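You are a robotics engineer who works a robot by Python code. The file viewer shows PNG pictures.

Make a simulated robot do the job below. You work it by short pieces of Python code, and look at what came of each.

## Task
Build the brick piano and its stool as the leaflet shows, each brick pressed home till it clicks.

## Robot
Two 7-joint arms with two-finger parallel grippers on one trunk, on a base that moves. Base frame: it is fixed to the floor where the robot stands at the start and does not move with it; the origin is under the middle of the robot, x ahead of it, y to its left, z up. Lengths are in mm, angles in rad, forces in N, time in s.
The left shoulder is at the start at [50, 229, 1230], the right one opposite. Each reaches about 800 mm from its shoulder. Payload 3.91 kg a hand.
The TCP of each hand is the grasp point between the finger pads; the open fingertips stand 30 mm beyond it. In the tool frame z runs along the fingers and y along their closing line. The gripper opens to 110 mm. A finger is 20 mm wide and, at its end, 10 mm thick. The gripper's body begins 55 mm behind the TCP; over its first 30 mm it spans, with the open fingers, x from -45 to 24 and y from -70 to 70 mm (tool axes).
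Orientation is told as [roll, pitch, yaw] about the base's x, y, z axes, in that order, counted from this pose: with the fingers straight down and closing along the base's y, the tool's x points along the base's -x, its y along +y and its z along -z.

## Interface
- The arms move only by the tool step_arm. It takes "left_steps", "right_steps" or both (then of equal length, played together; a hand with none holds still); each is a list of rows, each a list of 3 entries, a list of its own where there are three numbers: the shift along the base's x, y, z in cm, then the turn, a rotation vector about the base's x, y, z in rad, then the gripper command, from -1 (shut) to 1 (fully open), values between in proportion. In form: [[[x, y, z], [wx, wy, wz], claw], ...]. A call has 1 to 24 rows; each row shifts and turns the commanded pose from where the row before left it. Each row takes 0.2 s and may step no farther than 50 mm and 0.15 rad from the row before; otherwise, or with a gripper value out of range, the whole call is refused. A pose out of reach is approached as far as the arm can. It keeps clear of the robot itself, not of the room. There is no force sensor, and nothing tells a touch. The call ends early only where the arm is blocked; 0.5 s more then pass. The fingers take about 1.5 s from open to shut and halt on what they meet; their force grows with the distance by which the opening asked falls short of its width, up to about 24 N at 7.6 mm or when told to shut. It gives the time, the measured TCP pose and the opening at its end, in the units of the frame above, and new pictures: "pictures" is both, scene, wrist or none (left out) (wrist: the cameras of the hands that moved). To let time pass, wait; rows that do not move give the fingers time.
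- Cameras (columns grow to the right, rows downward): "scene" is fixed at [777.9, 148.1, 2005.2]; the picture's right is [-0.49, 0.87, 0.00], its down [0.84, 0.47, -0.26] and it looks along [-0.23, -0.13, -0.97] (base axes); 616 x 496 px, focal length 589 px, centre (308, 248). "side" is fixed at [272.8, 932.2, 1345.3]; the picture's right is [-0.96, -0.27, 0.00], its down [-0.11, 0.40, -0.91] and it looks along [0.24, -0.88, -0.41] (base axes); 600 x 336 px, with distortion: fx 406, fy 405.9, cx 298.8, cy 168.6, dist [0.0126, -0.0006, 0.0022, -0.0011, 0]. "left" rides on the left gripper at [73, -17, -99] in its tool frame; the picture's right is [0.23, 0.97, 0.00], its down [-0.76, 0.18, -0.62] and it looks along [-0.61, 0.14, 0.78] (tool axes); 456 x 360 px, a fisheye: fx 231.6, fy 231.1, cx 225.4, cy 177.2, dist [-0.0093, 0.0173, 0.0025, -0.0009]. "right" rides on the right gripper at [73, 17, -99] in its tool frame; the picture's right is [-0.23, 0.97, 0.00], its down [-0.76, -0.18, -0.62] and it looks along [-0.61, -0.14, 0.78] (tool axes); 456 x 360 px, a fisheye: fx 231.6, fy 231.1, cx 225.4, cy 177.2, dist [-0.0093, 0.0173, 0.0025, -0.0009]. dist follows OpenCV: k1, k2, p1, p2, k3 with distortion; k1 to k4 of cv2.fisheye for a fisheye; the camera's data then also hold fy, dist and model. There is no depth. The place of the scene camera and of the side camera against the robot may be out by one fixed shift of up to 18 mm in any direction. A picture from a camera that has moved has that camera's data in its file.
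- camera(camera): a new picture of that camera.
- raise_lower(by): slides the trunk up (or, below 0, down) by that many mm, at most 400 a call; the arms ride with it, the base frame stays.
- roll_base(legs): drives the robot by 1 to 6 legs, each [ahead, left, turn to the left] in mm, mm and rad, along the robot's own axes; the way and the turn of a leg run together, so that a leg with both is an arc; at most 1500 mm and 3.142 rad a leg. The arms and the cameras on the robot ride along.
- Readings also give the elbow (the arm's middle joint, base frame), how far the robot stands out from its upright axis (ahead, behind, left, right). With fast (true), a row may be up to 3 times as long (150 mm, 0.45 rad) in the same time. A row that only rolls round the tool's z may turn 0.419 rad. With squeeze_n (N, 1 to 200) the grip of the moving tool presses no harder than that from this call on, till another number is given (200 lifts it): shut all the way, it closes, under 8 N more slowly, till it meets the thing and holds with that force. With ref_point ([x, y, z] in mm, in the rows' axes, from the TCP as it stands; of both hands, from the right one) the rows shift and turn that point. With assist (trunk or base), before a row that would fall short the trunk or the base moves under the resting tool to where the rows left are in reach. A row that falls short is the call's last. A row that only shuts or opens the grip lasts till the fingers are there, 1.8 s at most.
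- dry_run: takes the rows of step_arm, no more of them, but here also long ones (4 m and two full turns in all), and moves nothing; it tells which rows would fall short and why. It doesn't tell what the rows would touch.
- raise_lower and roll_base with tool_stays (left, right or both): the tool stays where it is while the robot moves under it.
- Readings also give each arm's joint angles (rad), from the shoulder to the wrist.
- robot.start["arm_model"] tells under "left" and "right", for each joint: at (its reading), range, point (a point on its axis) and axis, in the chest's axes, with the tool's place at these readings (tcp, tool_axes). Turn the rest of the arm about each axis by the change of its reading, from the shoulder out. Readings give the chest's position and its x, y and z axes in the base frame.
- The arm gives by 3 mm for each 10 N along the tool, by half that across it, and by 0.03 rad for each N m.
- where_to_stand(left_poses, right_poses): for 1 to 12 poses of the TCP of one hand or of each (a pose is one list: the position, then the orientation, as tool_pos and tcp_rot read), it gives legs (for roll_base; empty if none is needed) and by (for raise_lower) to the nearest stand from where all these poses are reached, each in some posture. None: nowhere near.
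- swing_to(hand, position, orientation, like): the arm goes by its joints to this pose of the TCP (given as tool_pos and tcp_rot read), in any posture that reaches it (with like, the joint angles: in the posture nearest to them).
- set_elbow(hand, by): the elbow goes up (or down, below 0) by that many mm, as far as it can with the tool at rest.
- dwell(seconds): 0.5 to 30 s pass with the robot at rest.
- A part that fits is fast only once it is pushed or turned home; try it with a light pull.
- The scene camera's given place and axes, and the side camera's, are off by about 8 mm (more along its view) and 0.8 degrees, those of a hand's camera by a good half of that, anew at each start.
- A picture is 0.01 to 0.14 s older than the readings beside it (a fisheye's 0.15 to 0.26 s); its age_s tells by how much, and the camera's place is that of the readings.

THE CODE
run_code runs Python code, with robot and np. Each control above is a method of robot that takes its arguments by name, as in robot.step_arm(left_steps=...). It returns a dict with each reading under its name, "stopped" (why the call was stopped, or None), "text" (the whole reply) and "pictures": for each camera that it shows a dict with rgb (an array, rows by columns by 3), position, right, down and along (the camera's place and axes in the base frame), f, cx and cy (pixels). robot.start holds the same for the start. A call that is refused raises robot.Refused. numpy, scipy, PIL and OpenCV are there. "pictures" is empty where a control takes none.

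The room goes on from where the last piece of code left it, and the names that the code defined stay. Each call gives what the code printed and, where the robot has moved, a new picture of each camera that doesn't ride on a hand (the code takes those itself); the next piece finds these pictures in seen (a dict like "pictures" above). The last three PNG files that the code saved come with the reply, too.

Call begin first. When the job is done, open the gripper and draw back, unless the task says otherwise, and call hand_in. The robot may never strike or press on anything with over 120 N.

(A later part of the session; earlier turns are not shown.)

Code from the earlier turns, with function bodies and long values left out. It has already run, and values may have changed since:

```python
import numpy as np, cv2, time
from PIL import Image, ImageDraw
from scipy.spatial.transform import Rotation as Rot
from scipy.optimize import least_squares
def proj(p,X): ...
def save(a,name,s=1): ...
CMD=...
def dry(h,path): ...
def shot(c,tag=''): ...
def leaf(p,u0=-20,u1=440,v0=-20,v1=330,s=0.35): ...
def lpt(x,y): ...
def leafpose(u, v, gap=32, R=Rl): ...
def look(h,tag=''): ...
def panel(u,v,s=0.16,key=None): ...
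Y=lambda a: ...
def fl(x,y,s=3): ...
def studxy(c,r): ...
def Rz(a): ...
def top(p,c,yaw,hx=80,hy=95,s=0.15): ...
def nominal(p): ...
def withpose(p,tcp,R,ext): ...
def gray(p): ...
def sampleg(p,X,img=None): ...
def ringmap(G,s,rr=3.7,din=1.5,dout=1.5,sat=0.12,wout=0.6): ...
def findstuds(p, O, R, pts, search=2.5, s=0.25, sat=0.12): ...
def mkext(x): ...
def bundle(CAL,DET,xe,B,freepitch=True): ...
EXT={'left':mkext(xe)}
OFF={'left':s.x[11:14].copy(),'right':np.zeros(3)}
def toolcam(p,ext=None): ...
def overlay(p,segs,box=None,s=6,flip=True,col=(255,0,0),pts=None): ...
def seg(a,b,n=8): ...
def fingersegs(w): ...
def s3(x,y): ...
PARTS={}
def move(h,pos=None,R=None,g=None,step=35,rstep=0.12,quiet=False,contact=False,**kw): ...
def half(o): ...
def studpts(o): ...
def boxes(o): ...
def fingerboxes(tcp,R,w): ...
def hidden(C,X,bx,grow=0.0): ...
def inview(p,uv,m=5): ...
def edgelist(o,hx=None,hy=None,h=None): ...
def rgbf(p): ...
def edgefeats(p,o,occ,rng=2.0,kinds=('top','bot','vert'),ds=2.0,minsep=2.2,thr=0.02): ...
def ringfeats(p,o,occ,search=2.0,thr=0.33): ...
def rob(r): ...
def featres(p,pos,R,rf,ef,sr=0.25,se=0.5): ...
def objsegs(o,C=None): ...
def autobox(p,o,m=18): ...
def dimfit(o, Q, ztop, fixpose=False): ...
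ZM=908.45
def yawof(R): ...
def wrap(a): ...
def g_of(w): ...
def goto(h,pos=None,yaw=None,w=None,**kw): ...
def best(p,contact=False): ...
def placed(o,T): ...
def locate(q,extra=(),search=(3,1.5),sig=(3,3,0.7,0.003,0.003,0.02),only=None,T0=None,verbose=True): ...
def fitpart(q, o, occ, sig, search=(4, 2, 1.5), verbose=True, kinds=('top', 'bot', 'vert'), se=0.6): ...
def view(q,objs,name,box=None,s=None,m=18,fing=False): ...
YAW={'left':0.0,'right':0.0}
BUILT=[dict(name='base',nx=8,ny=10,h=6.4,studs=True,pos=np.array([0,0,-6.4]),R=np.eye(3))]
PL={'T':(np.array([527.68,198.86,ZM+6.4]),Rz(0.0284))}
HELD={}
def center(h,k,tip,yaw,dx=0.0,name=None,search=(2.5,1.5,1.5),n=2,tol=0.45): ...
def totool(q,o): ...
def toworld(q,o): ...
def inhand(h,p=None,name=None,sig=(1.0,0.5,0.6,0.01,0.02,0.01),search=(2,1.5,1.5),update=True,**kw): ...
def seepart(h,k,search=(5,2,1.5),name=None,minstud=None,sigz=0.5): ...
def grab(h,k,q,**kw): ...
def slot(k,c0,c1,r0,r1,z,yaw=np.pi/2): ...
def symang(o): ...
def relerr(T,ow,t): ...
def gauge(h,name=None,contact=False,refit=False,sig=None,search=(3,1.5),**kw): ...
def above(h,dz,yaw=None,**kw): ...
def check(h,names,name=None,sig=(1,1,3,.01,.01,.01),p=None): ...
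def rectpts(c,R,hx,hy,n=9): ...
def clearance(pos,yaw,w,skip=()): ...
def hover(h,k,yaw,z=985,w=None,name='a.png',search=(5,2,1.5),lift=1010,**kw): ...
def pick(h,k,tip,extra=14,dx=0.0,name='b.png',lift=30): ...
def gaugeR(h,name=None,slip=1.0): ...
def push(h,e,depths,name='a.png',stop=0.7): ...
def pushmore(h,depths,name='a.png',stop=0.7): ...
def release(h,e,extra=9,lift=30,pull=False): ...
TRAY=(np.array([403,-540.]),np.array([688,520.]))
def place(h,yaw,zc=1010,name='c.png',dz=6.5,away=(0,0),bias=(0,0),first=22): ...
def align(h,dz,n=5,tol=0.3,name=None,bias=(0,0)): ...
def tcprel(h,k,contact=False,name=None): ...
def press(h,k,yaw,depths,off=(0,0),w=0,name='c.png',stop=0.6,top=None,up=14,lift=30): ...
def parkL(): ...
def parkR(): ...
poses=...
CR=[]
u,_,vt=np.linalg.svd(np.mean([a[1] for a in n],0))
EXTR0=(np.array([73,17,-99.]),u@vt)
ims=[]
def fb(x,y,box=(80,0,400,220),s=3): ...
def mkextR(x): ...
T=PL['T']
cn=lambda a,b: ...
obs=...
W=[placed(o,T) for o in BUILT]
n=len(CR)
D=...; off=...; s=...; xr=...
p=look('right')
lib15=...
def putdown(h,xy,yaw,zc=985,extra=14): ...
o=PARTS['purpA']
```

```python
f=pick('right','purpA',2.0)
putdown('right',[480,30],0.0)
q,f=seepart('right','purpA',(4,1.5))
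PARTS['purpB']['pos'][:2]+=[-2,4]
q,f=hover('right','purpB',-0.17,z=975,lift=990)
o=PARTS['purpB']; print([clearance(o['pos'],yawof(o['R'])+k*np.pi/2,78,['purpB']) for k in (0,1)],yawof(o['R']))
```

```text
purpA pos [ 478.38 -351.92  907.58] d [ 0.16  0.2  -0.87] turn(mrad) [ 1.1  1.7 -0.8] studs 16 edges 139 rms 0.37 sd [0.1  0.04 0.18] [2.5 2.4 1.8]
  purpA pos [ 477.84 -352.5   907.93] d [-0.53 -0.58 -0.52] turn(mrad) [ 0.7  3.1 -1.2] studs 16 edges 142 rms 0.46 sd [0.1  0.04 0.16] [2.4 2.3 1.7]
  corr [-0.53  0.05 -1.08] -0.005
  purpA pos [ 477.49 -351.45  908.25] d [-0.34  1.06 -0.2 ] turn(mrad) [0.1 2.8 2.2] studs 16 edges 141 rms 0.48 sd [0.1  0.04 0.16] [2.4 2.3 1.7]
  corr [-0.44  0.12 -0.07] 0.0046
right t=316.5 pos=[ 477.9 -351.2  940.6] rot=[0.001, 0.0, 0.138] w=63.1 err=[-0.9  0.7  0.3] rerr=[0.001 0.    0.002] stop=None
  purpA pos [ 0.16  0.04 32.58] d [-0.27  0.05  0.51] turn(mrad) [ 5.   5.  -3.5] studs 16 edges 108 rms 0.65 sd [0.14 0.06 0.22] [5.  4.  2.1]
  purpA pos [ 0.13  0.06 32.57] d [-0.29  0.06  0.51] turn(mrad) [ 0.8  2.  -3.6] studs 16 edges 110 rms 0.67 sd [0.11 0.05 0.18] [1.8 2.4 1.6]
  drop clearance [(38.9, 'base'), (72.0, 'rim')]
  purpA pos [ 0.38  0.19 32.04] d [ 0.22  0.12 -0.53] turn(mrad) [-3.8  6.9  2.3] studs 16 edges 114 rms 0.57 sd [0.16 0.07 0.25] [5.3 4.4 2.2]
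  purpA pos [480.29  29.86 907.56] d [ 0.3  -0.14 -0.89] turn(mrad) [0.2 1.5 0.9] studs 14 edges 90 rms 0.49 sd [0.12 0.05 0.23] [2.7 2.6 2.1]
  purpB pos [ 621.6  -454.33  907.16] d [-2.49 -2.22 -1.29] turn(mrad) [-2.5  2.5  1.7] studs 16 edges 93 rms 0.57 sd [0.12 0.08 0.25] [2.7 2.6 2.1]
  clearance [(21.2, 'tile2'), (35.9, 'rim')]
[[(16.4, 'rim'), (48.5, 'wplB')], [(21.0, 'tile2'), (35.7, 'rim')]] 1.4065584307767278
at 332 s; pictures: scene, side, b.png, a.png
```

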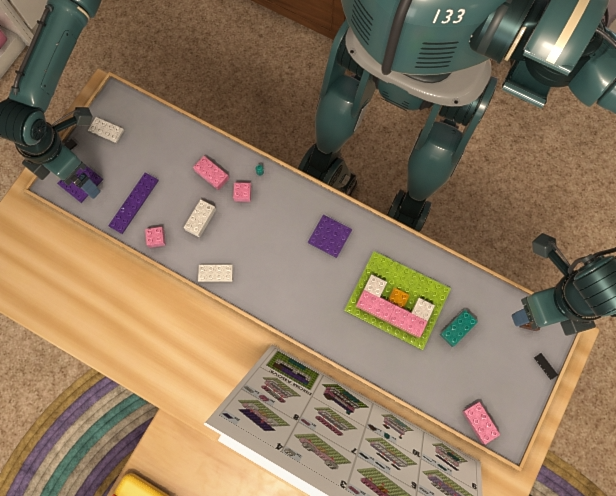

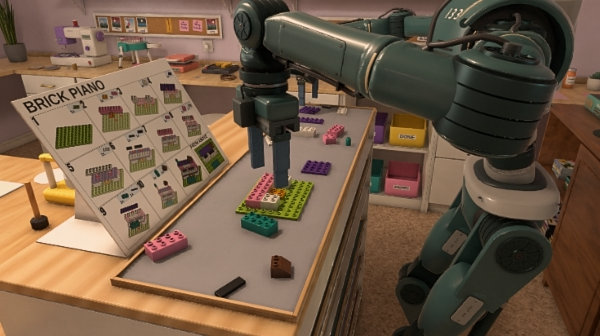

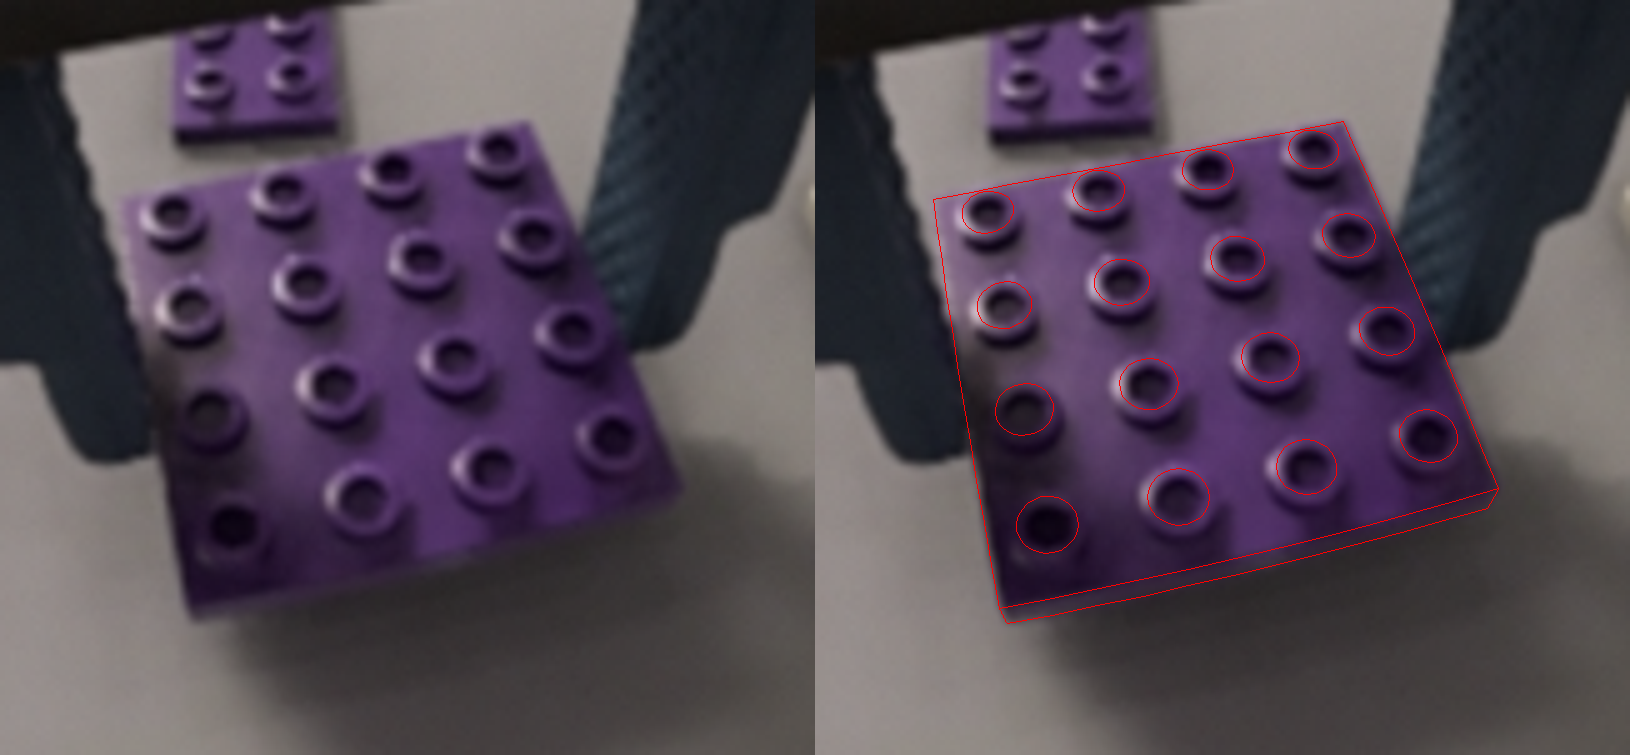

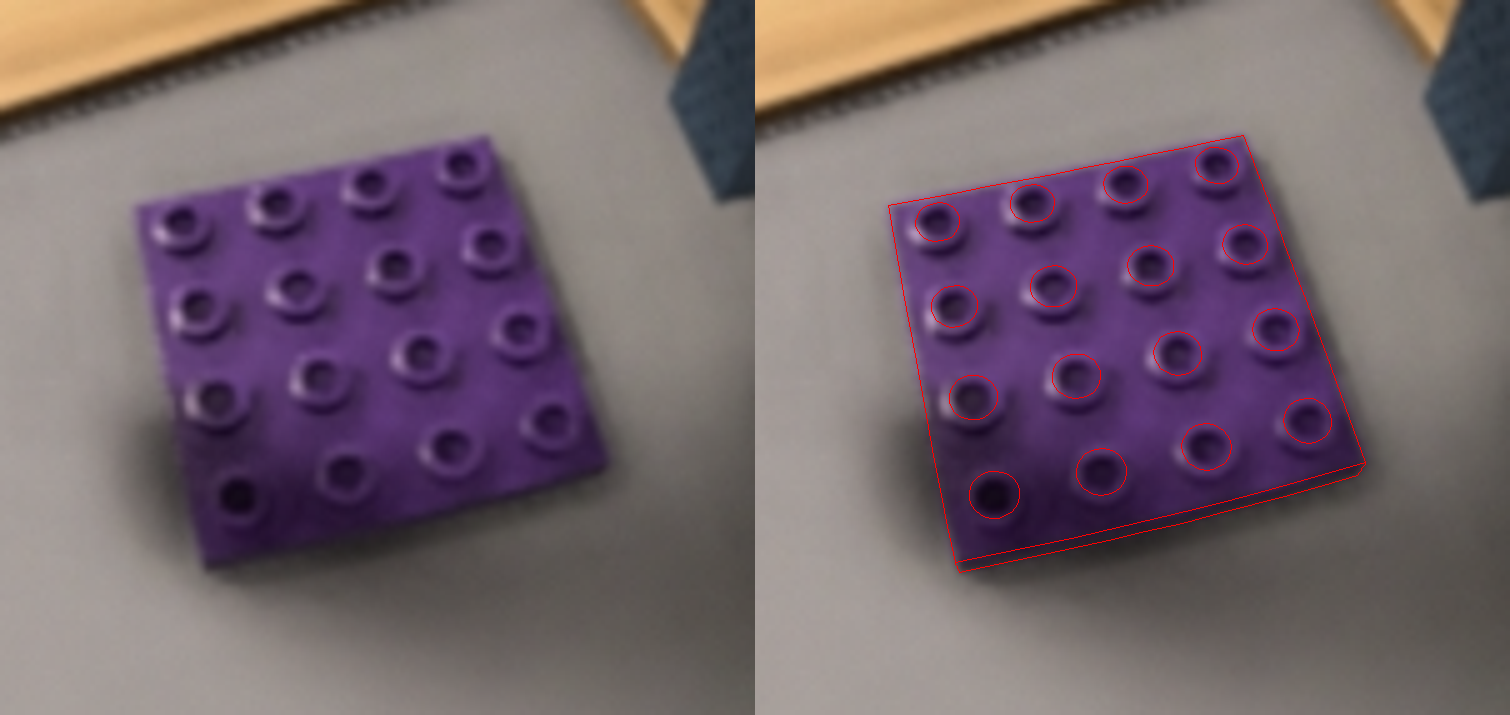

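```python
f=pick('right','purpB',2.2,name=None)
putdown('right',[595,30],0.0)
PARTS['wplB']['pos'][:2]+=[-3,3]
q,f=hover('right','wplB',1.67,z=975,lift=990,name='b.png')
f=pick('right','wplB',2.2,name=None)
putdown('right',[480,-70],np.pi/2)
PARTS['wplA']['pos'][:2]+=[-3,1]
q,f=hover('right','wplA',2.08,z=975,lift=990)
o=PARTS['wplA']; print(clearance(o['pos'],yawof(o['R']),44,['wplA']),clearance(o['pos'],yawof(o['R'])+np.pi/2,76,['wplA']),yawof(o['R']))
im=top(q,[660,-125,ZM],0,hx=50,hy=70,s=0.15)
pil=Image.fromarray(im); d=ImageDraw.Draw(pil)
for x in (680,690,700): yy=(710-x)/0.15; d.line([0,yy,200,yy],fill=(255,0,0)); d.text((205,yy-5),str(x),fill=(255,0,0))
pil.save('c.png')
```

```text
purpB pos [ 621.5  -453.71  907.84] d [-0.1   0.63 -0.61] turn(mrad) [-2.5  1.4  1.6] studs 16 edges 140 rms 0.54 sd [0.11 0.07 0.2 ] [2.6 2.4 1.8]
  purpB pos [ 621.36 -453.66  907.28] d [-0.13  0.05 -1.17] turn(mrad) [-0.9  1.8  2.2] studs 16 edges 140 rms 0.60 sd [0.11 0.06 0.18] [2.5 2.3 1.8]
  corr [ 0.1   0.63 -0.95] 0.0006
  purpB pos [ 621.69 -453.68  907.57] d [ 0.33 -0.02 -0.88] turn(mrad) [-1.3  2.2 -0.7] studs 16 edges 137 rms 0.59 sd [0.11 0.06 0.18] [2.5 2.3 1.8]
  corr [0.21 0.71 0.07] -0.0003
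  purpB pos [ 621.64 -454.16  907.73] d [-0.04 -0.47 -0.72] turn(mrad) [-1.3  1.6 -0.2] studs 16 edges 145 rms 0.59 sd [0.11 0.06 0.18] [2.5 2.3 1.8]
  corr [-0.16 -0.87 -0.05] -0.0004
right t=337.8 pos=[ 621.9 -453.5  939.3] rot=[-0.002, 0.0, -0.16] w=62.8 err=[-0.9  0.8 -0.9] rerr=[-0.002  0.     0.003] stop=None
  purpB pos [ 0.4   0.18 32.29] d [0.41 0.15 0.04] turn(mrad) [-7.2 -8.6 -4.1] studs 16 edges 120 rms 0.60 sd [0.14 0.06 0.22] [4.8 4.  2.1]
  purpB pos [ 0.46  0.1  32.28] d [0.44 0.09 0.03] turn(mrad) [-0.7 -2.8 -0.8] studs 16 edges 121 rms 0.64 sd [0.11 0.05 0.18] [1.8 2.4 1.6]
  drop clearance [(42.9, 'base'), (73.1, 'purpA')]
  purpB pos [ 0.51  0.2  32.07] d [ 0.01  0.08 -0.21] turn(mrad) [-8.2 13.9  3. ] studs 15 edges 112 rms 0.59 sd [0.16 0.07 0.25] [5.3 4.5 2.3]
  wplB pos [ 504.9  -472.18  908.67] d [-1.05  1.1   0.22] turn(mrad) [ -0.4   0.4 -28.4] studs 8 edges 63 rms 0.32 sd [0.07 0.17 0.33] [2.8 2.9 3. ]
  clearance [(38.7, 'tile2'), (54.6, 'rim')]
  wplB pos [ 504.83 -471.85  908.54] d [-0.07  0.33  0.09] turn(mrad) [1.3 0.9 3.7] studs 8 edges 65 rms 0.46 sd [0.07 0.16 0.29] [2.7 2.9 3. ]
  wplB pos [ 505.04 -472.22  908.87] d [ 0.22 -0.38  0.42] turn(mrad) [2.4 0.7 2.1] studs 8 edges 70 rms 0.40 sd [0.07 0.16 0.27] [2.7 2.8 2.7]
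  corr [ 0.23 -0.33  0.33] 0.0021
right t=356.5 pos=[ 504.2 -471.3  939.9] rot=[-0.001, 0.0, 1.645] w=30.9 err=[-1.8  1.2 -1.6] rerr=[ 0.    -0.001  0.   ] stop=None
  wplB pos [-0.04 -0.25 32.46] d [-0.38 -0.27  0.59] turn(mrad) [ -6.  -10.8   0.9] studs 8 edges 58 rms 0.50 sd [0.26 0.12 0.43] [10.5  6.7  2.8]
  wplB pos [ 0.32 -0.18 31.91] d [-0.06 -0.18  0.05] turn(mrad) [-0.4 -1.1  1.4] studs 8 edges 58 rms 0.54 sd [0.17 0.07 0.28] [2.  2.7 2.3]
  drop clearance [(49.2, 'rim'), (57.9, 'purpA')]
  wplB pos [-0.   -0.38 32.5 ] d [-0.28 -0.22  0.58] turn(mrad) [ -7.1 -11.4  -1.6] studs 8 edges 61 rms 0.52 sd [0.25 0.12 0.44] [10.7  6.7  3.2]
  wplA pos [ 649.83 -123.07  908.59] d [0.31 1.08 0.14] turn(mrad) [ 0.6  1.2 -9. ] studs 8 edges 62 rms 0.40 sd [0.07 0.17 0.33] [2.8 2.9 3.2]
  clearance [(4.7, 'rim'), (43.5, 'wbrick')]
[(5.3, 'rim'), (44.2, 'wbrick')] [(6.2, 'rim'), (57.5, 'wbrick')] 2.0755379137854346
at 370 s; pictures: scene, side, b.png, a.png, c.png
```

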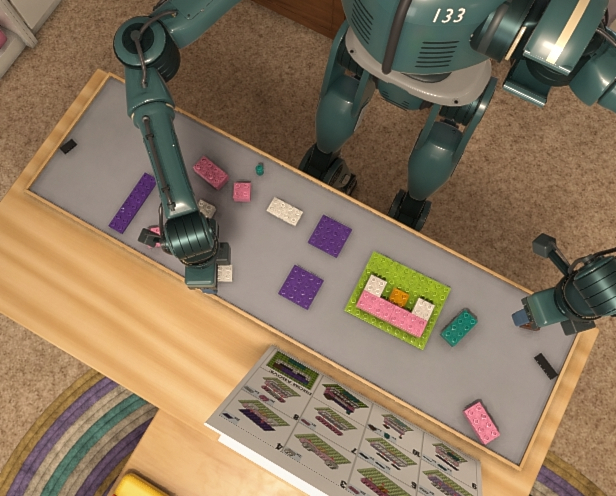

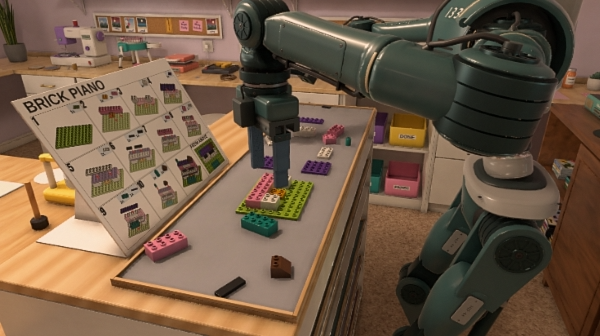

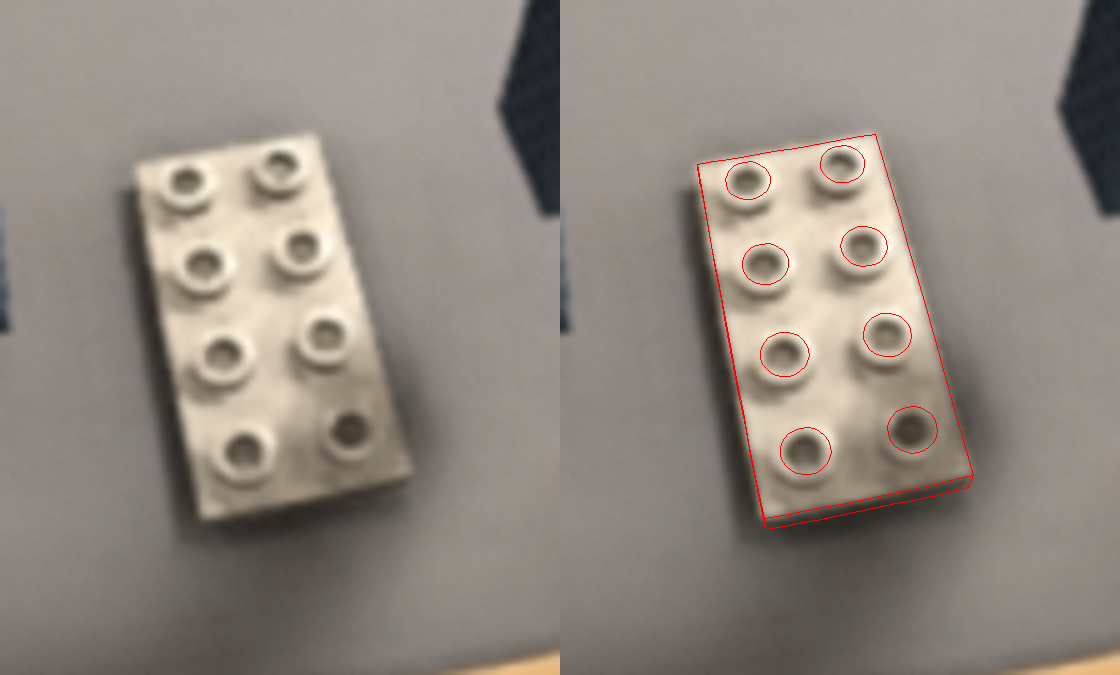

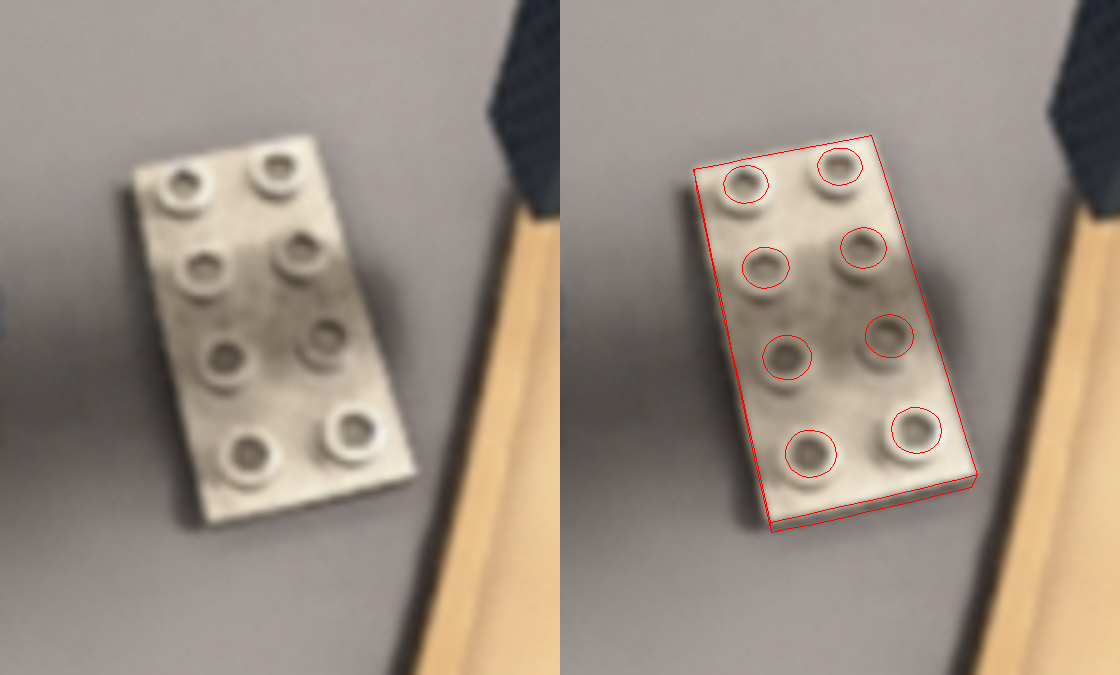

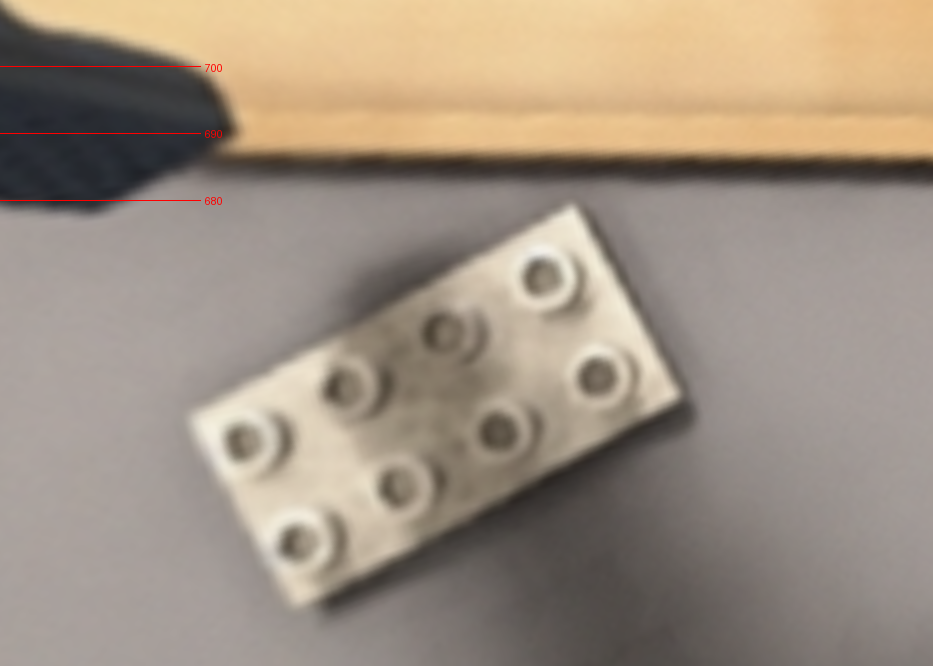

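```python
TRAY[1][0]=685.5
f=pick('right','wplA',2.2,extra=12,dx=6,name=None)
putdown('right',[570,-65],np.pi/2)
parkR()
goto('left',[480,200,1050],np.pi/2,quiet=True)
q,f=hover('left','purpA',np.pi/2,z=975,lift=1000)
f=pick('left','purpA',1.6)
```

```text
wplA pos [ 649.78 -122.83  908.43] d [-0.04  0.24 -0.02] turn(mrad) [ 1.2  1.9 -0.4] studs 8 edges 78 rms 0.52 sd [0.06 0.15 0.29] [2.8 2.8 2.9]
  wplA pos [ 649.89 -123.8   908.43] d [ 0.12 -0.98 -0.02] turn(mrad) [1.2 1.9 1.7] studs 8 edges 76 rms 0.52 sd [0.06 0.15 0.26] [2.8 2.8 2.9]
  corr [ 0.33 -0.56  0.57] -0.0018
  wplA pos [ 649.64 -123.25  908.32] d [-0.25  0.55 -0.13] turn(mrad) [ 1.3  1.8 -0. ] studs 8 edges 76 rms 0.56 sd [0.06 0.15 0.27] [2.8 2.8 2.8]
  corr [-0.2   0.41 -0.49] -0.0012
  wplA pos [ 649.59 -123.12  908.22] d [-0.04  0.12 -0.23] turn(mrad) [ 1.   1.7 -1. ] studs 8 edges 77 rms 0.53 sd [0.06 0.15 0.26] [2.8 2.8 2.9]
  corr [-0.12  0.29 -0.29] -0.0017
right t=374.9 pos=[ 646.5 -119.   940.4] rot=[0.002, 0.002, 2.077] w=30.7 err=[-1.3 -1.3 -0.7] rerr=[-0.003  0.001  0.005] stop=None
  wplA pos [ 5.33 -0.21 33.06] d [-0.22 -0.27  0.55] turn(mrad) [-18.8 -17.9  -4.4] studs 7 edges 55 rms 0.55 sd [0.25 0.15 0.47] [11.7  7.3  3.6]
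  wplA pos [ 5.8  -0.09 32.28] d [ 0.2  -0.09 -0.22] turn(mrad) [-0.5 -1.7 -1.5] studs 7 edges 56 rms 0.63 sd [0.14 0.09 0.28] [2.  2.7 2.6]
  drop clearance [(41.3, 'wplB'), (53.2, 'purpB')]
  wplA pos [ 5.31 -0.26 33.08] d [-0.45 -0.2   0.79] turn(mrad) [ -8.3 -12.7  -1.2] studs 7 edges 61 rms 0.36 sd [0.22 0.12 0.41] [10.5  6.8  2.9]
  purpA pos [481.12  30.67 907.55] d [ 0.83  0.81 -0.9 ] turn(mrad) [-0.1  1.5  2.8] studs 16 edges 97 rms 0.47 sd [0.05 0.11 0.2 ] [2.5 2.6 1.9]
  clearance [(33.2, 'purpB'), (34.3, 'rim')]
  purpA pos [480.95  30.55 907.3 ] d [-0.16 -0.12 -1.15] turn(mrad) [0.1 1.5 2.1] studs 16 edges 153 rms 0.49 sd [0.04 0.09 0.16] [2.3 2.5 1.7]
  purpA pos [480.64  30.63 907.73] d [-0.31  0.08 -0.72] turn(mrad) [-0.7  0.4  1.4] studs 16 edges 159 rms 0.54 sd [0.04 0.09 0.14] [2.2 2.4 1.6]
  corr [ 0.1   0.37 -0.85] 0.0045
  purpA pos [481.23  30.42 908.01] d [ 0.6  -0.21 -0.44] turn(mrad) [-0.9  2.  -2.5] studs 16 edges 158 rms 0.56 sd [0.04 0.08 0.14] [2.2 2.4 1.6]
  corr [0.07 0.34 0.06] -0.0034
left t=396.3 pos=[481.7  28.6 939.5] rot=[0.003, 0.003, 1.581] w=62.9 err=[ 0.2 -2.5  0.8] rerr=[-0.003  0.003 -0.004] stop=None
  purpA pos [-0.26 -0.14 31.88] d [ 0.14 -0.15  0.34] turn(mrad) [-2.6 -4.   3.8] studs 16 edges 128 rms 0.57 sd [0.1  0.05 0.18] [4.3 3.5 1.9]
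  purpA pos [-0.21 -0.15 31.8 ] d [ 0.19 -0.15  0.26] turn(mrad) [-0.6 -1.4  3.6] studs 16 edges 128 rms 0.57 sd [0.09 0.04 0.15] [1.8 2.3 1.5]
at 398 s; pictures: scene, side, a.png, b.png
```

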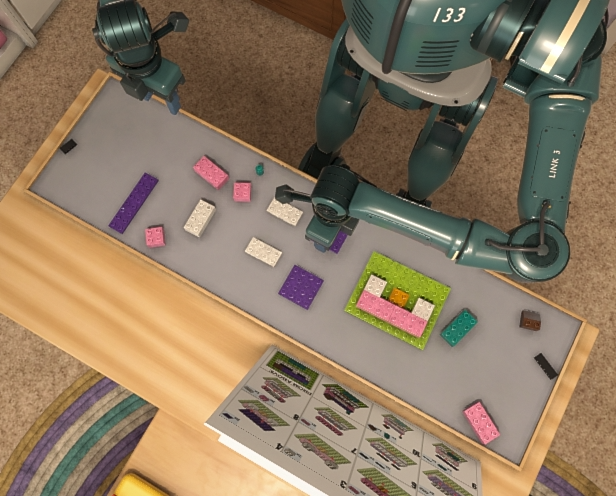

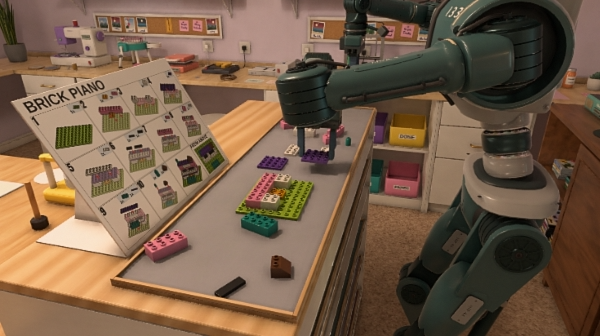

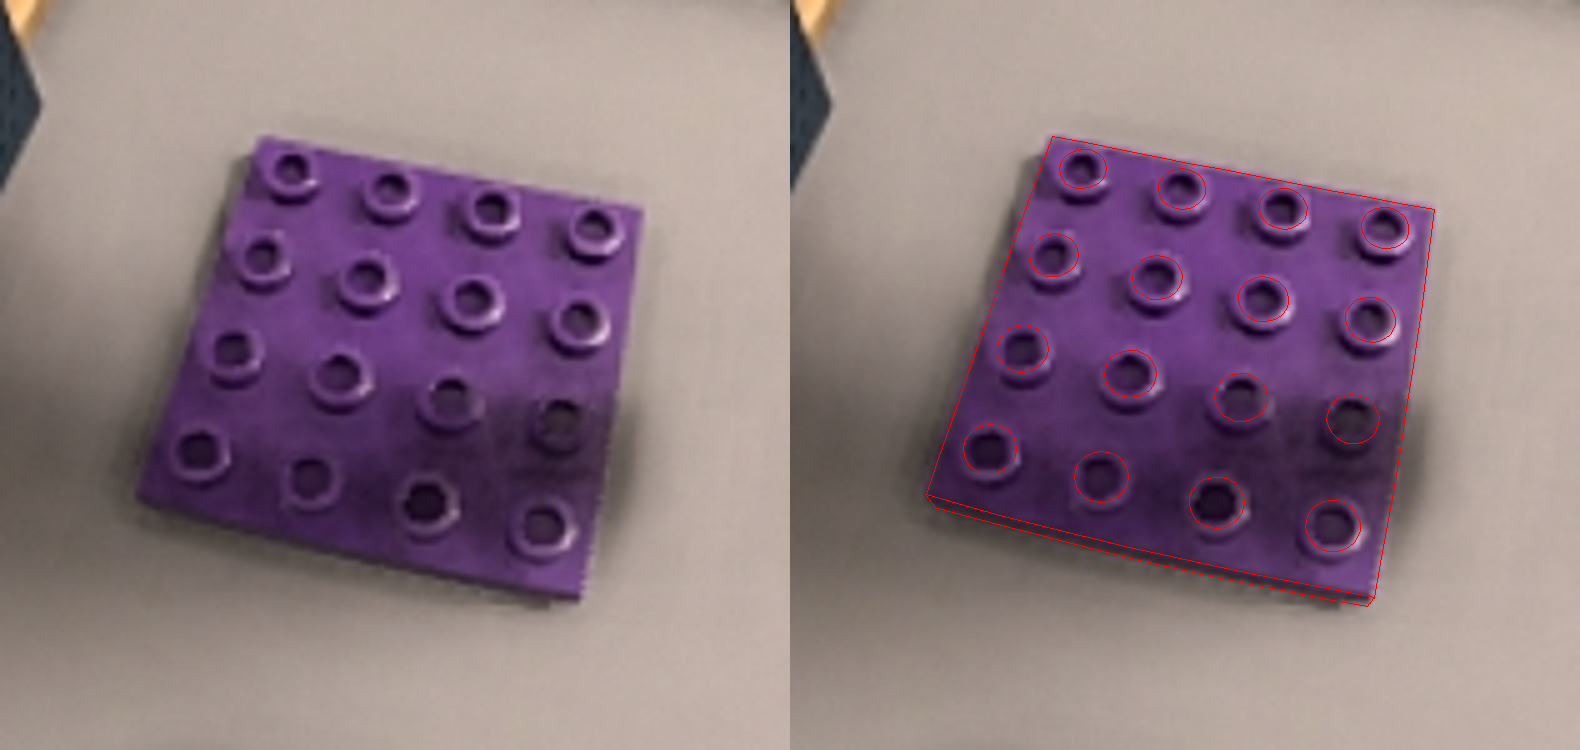

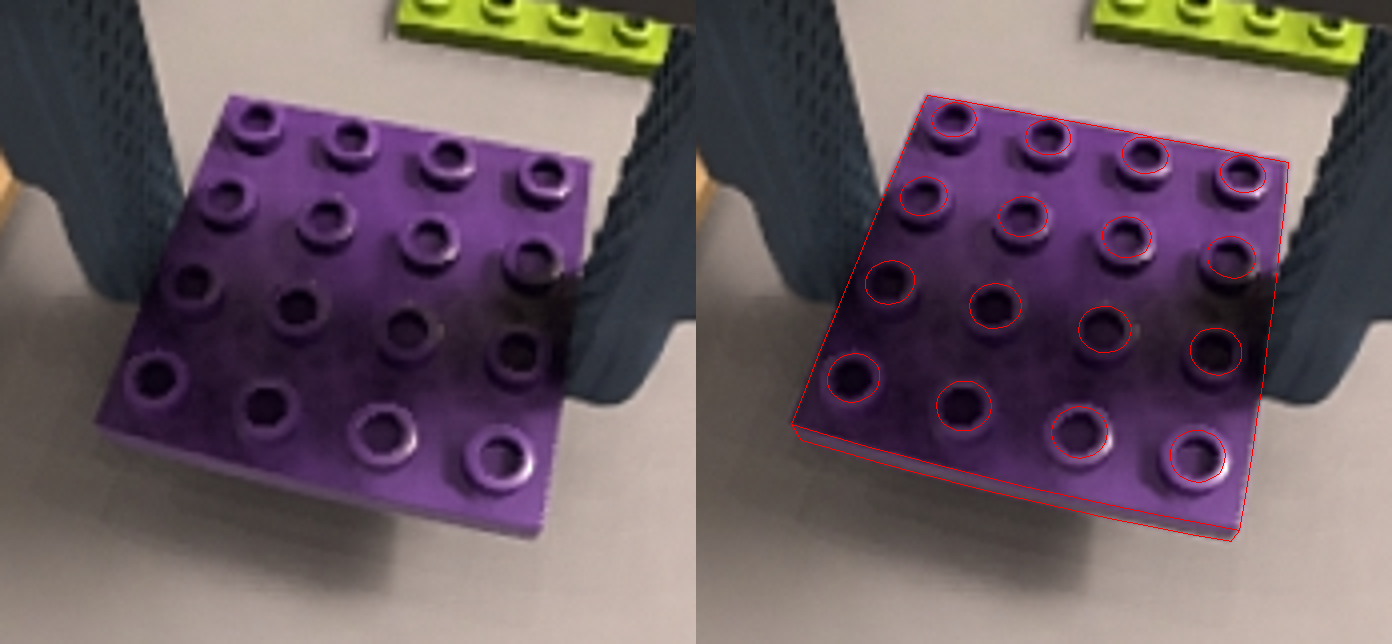

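```python
q,T,e,da=place('left',np.pi/2,bias=(-0.1,0),first=14,dz=6.2)
e=push('left',e,[2.5,-2,-6,-10,-13])
```

```text
purpA pos [-0.07 -0.19 31.5 ] d [ 0.14 -0.04 -0.3 ] turn(mrad) [ 0.  -2.3 -0.5] studs 16 edges 127 rms 0.53 sd [0.08 0.04 0.14] [1.8 2.2 1.4]
  off [-0.23 -0.34 17.73] yaw -2.6 tilt [4.  0.4] | plate [527.54 199.06 914.37] 0.0351 n=32 | tcp-cmd [-1.  -2.  -0.2] w 62.9
  off [ 0.06 -0.63  7.04] yaw -2.4 tilt [3.6 1.1] | plate [527.56 199.58 914.22] 0.0364 n=32 | tcp-cmd [-0.9 -2.2  0.4] w 62.9
  off [ 0.03 -0.67  5.98] yaw -2.5 tilt [3.4 1. ] | plate [527.5  199.74 914.43] 0.0374 n=31 | tcp-cmd [-0.9 -2.9 -0.4] w 62.9
  off [ 0.07 -0.65  6.06] yaw -2.5 tilt [3.4 0.9] | plate [527.43 199.96 914.44] 0.0382 n=31 | tcp-cmd [-0.8 -3.4 -0.5] w 62.9
  off [-0.42  0.18  6.03] yaw 6.3 tilt [3.3 0.6] | plate [527.57 200.26 914.92] 0.0368 n=29 | tcp-cmd [-1.4 -1.7  0.4] w 62.9
  off [0.46 0.77 6.88] yaw -1.8 tilt [3.8 1.2] | plate [527.37 199.56 913.99] 0.0374 n=29 | tcp-cmd [-0.3 -1.6 -0.1] w 62.9
  off [-0.45  0.11  5.93] yaw -2.7 tilt [3.7 0.9] | plate [527.45 199.3  914.44] 0.0377 n=30 | tcp-cmd [-1.5 -2.7 -0.3] w 62.9
cmd 2.5  off [-0.04  0.    3.54] yaw 1.4 tilt [4.9 1.5] | plate [526.34 198.5  915.13] 0.0332 n=29 | tcp-cmd [-1.2 -2.   1.6] w 62.9
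       slip [ 0.05 -0.02 -0.05] turn [ 0. -0. -0.] tcp z 969.3
cmd -2  off [0.   0.06 2.8 ] yaw 1.5 tilt [ 5.8 -1.1] | plate [526.84 198.25 913.89] 0.0333 n=29 | tcp-cmd [-0.7 -2.3  4.2] w 62.9
       slip [ 0.02 -0.01 -0.01] turn [ 0. -1. -1.] tcp z 967.4
cmd -6  off [-0.01  0.08  2.55] yaw 1.3 tilt [ 7.  -2.2] | plate [526.81 198.18 914.1 ] 0.0333 n=29 | tcp-cmd [-0.7 -2.3  8.1] w 62.9
       slip [ 0.01  0.01 -0.01] turn [ 0. -1. -0.] tcp z 967.3
cmd -10  off [ 0.01 -0.01  2.5 ] yaw 1.7 tilt [ 8.1 -5.7] | plate [526.91 198.27 913.86] 0.0332 n=29 | tcp-cmd [-0.7 -2.4 11.8] w 62.9
       slip [ 0.07  0.02 -0.07] turn [ 0.  0. -1.] tcp z 967.0
cmd -13  off [ 0.02 -0.03  2.4 ] yaw 1.2 tilt [11.3 -7.7] | plate [527.66 200.61 914.36] 0.0331 n=29 | tcp-cmd [ 0.  -0.1 15.1] w 62.9
       slip [ 0.06  0.02 -0.18] turn [ 0. -3. -0.] tcp z 967.3
at 414 s; pictures: scene, side, c.png, a.png
```

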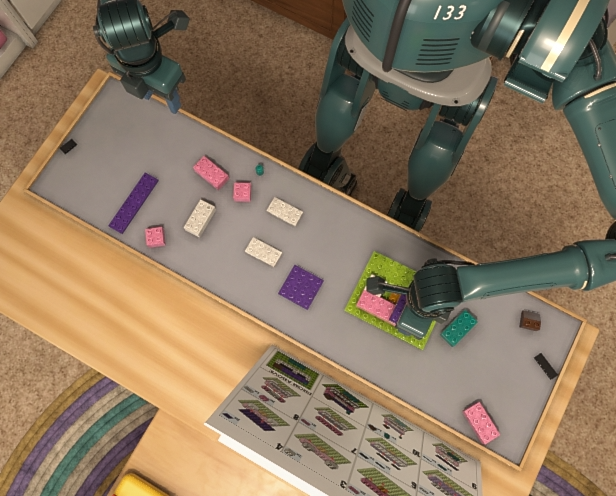

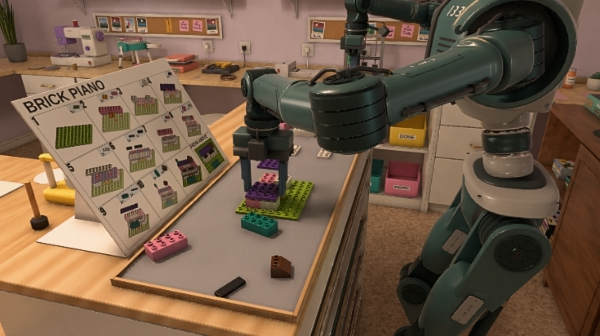

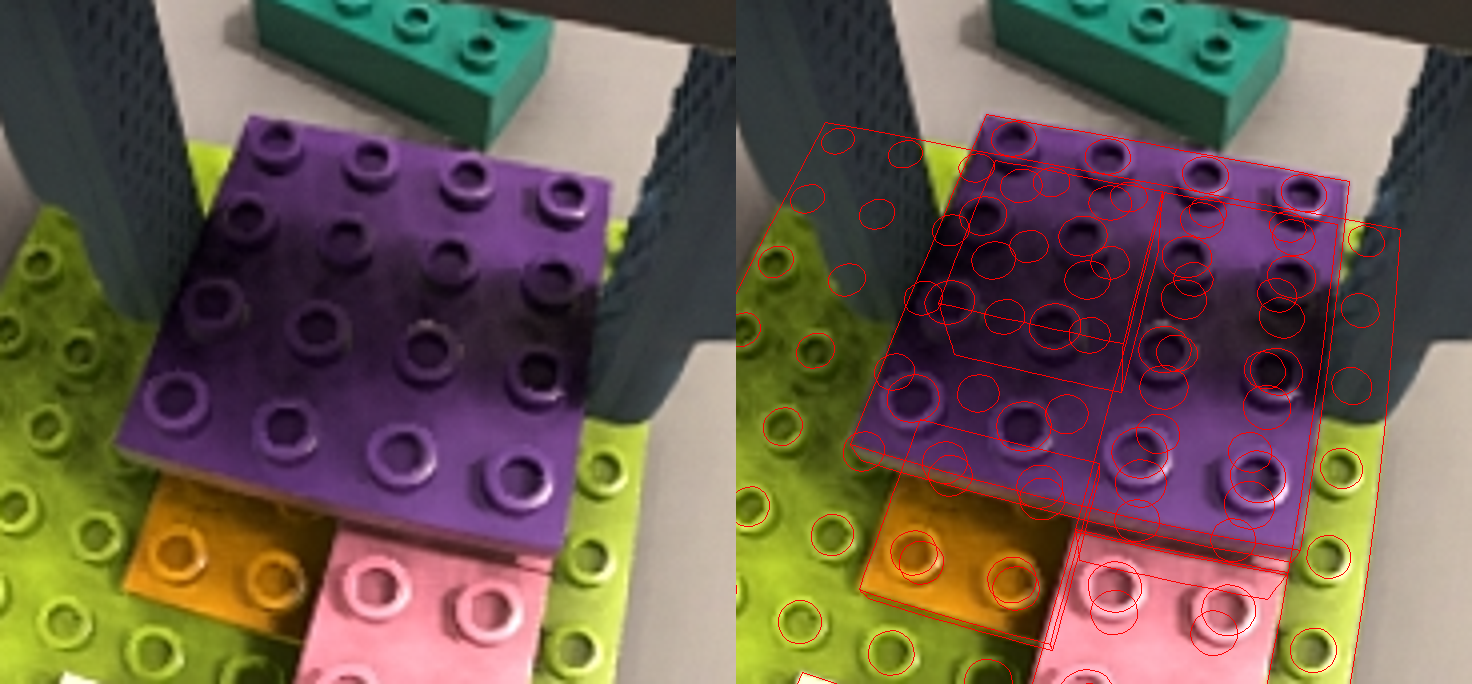

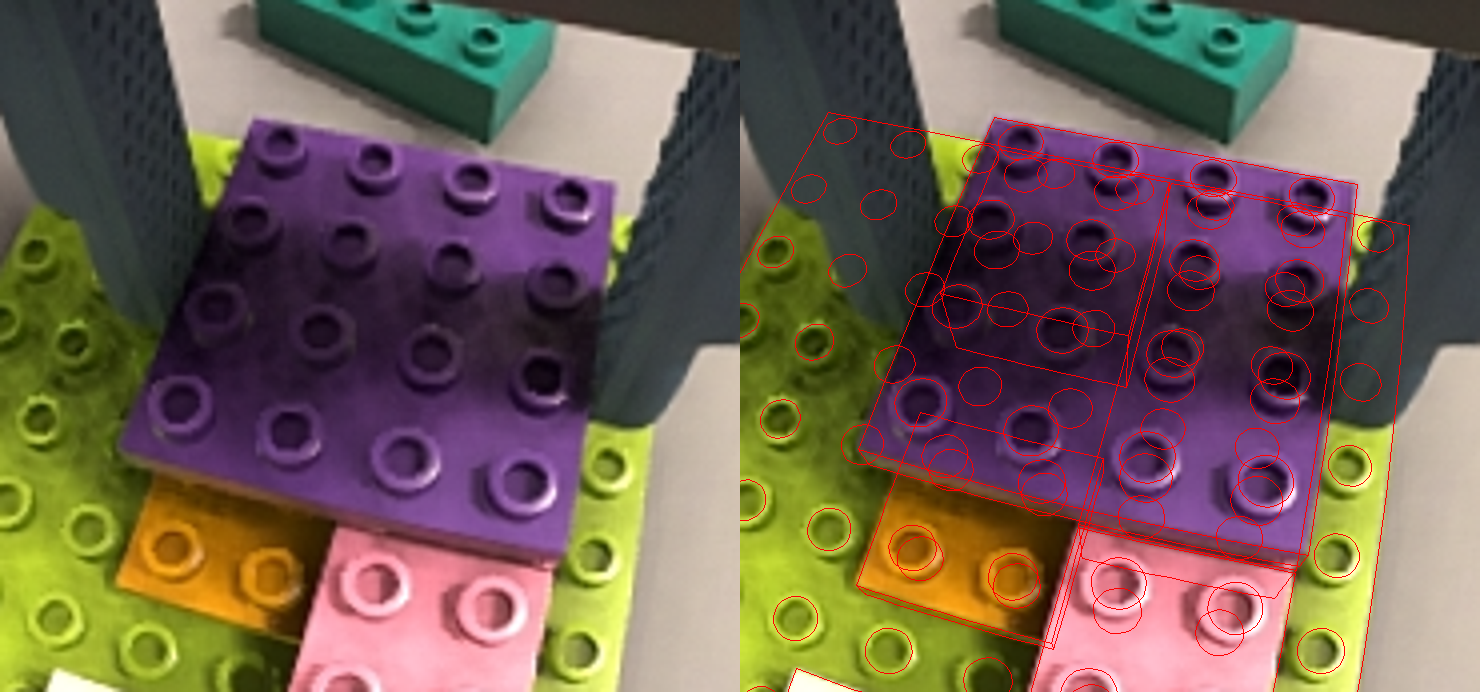

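```python
release('left',e,lift=22)
goto('left',w=100,quiet=True)
q,T,F=check('left',['purpA'],None,sig=(0.3,0.3,3,.03,.03,.02))
press('left','purpA',np.pi/2,[1,-6,-11,-14,-17,-20,-23],off=(4.5,4.5))
goto('left',w=100,quiet=True)
q,T,F=check('left',['purpA'],'b.png',sig=(0.3,0.3,3,.03,.03,.02))
```

```text
plate [527.65 200.   914.19] yaw 0.0320 tilt [-0.8 -0.3] studs 40 rms 0.12px
  CHECK purpA off [-0.09 -0.11  2.32] yaw 2.5 tilt [ 7.6 -2.3] studs 16 edges 123 sdz 0.19
  over [-0.03 -1.02  9.83] 39
  over [-0.01 -0.12  9.82] 39
cmd 1 tip off [ 0.47 -0.37  1.74] n=39 tcp z 976.9 force~4N w 0.1
cmd -6 tip off [ 0.31 -0.29  1.63] n=39 tcp z 976.7 force~27N w 0.1
cmd -11 tip off [ 0.36 -0.35  1.53] n=39 tcp z 976.5 force~43N w 0.1
cmd -14 tip off [ 0.31 -0.28  1.47] n=39 tcp z 976.4 force~53N w 0.1
cmd -17 tip off [ 0.4  -0.2  -1.09] n=39 tcp z 974.5 force~56N w 0.1
HOME
  plate [526.48 199.87 914.8 ] yaw 0.0342 tilt [-1.9 -0.5] studs 38 rms 0.11px
  CHECK purpA off [-0.08 -0.16 -0.29] yaw 1.8 tilt [-7.4  4. ] studs 16 edges 93 sdz 0.23
at 435 s; pictures: scene, side, c.png, b.png
```

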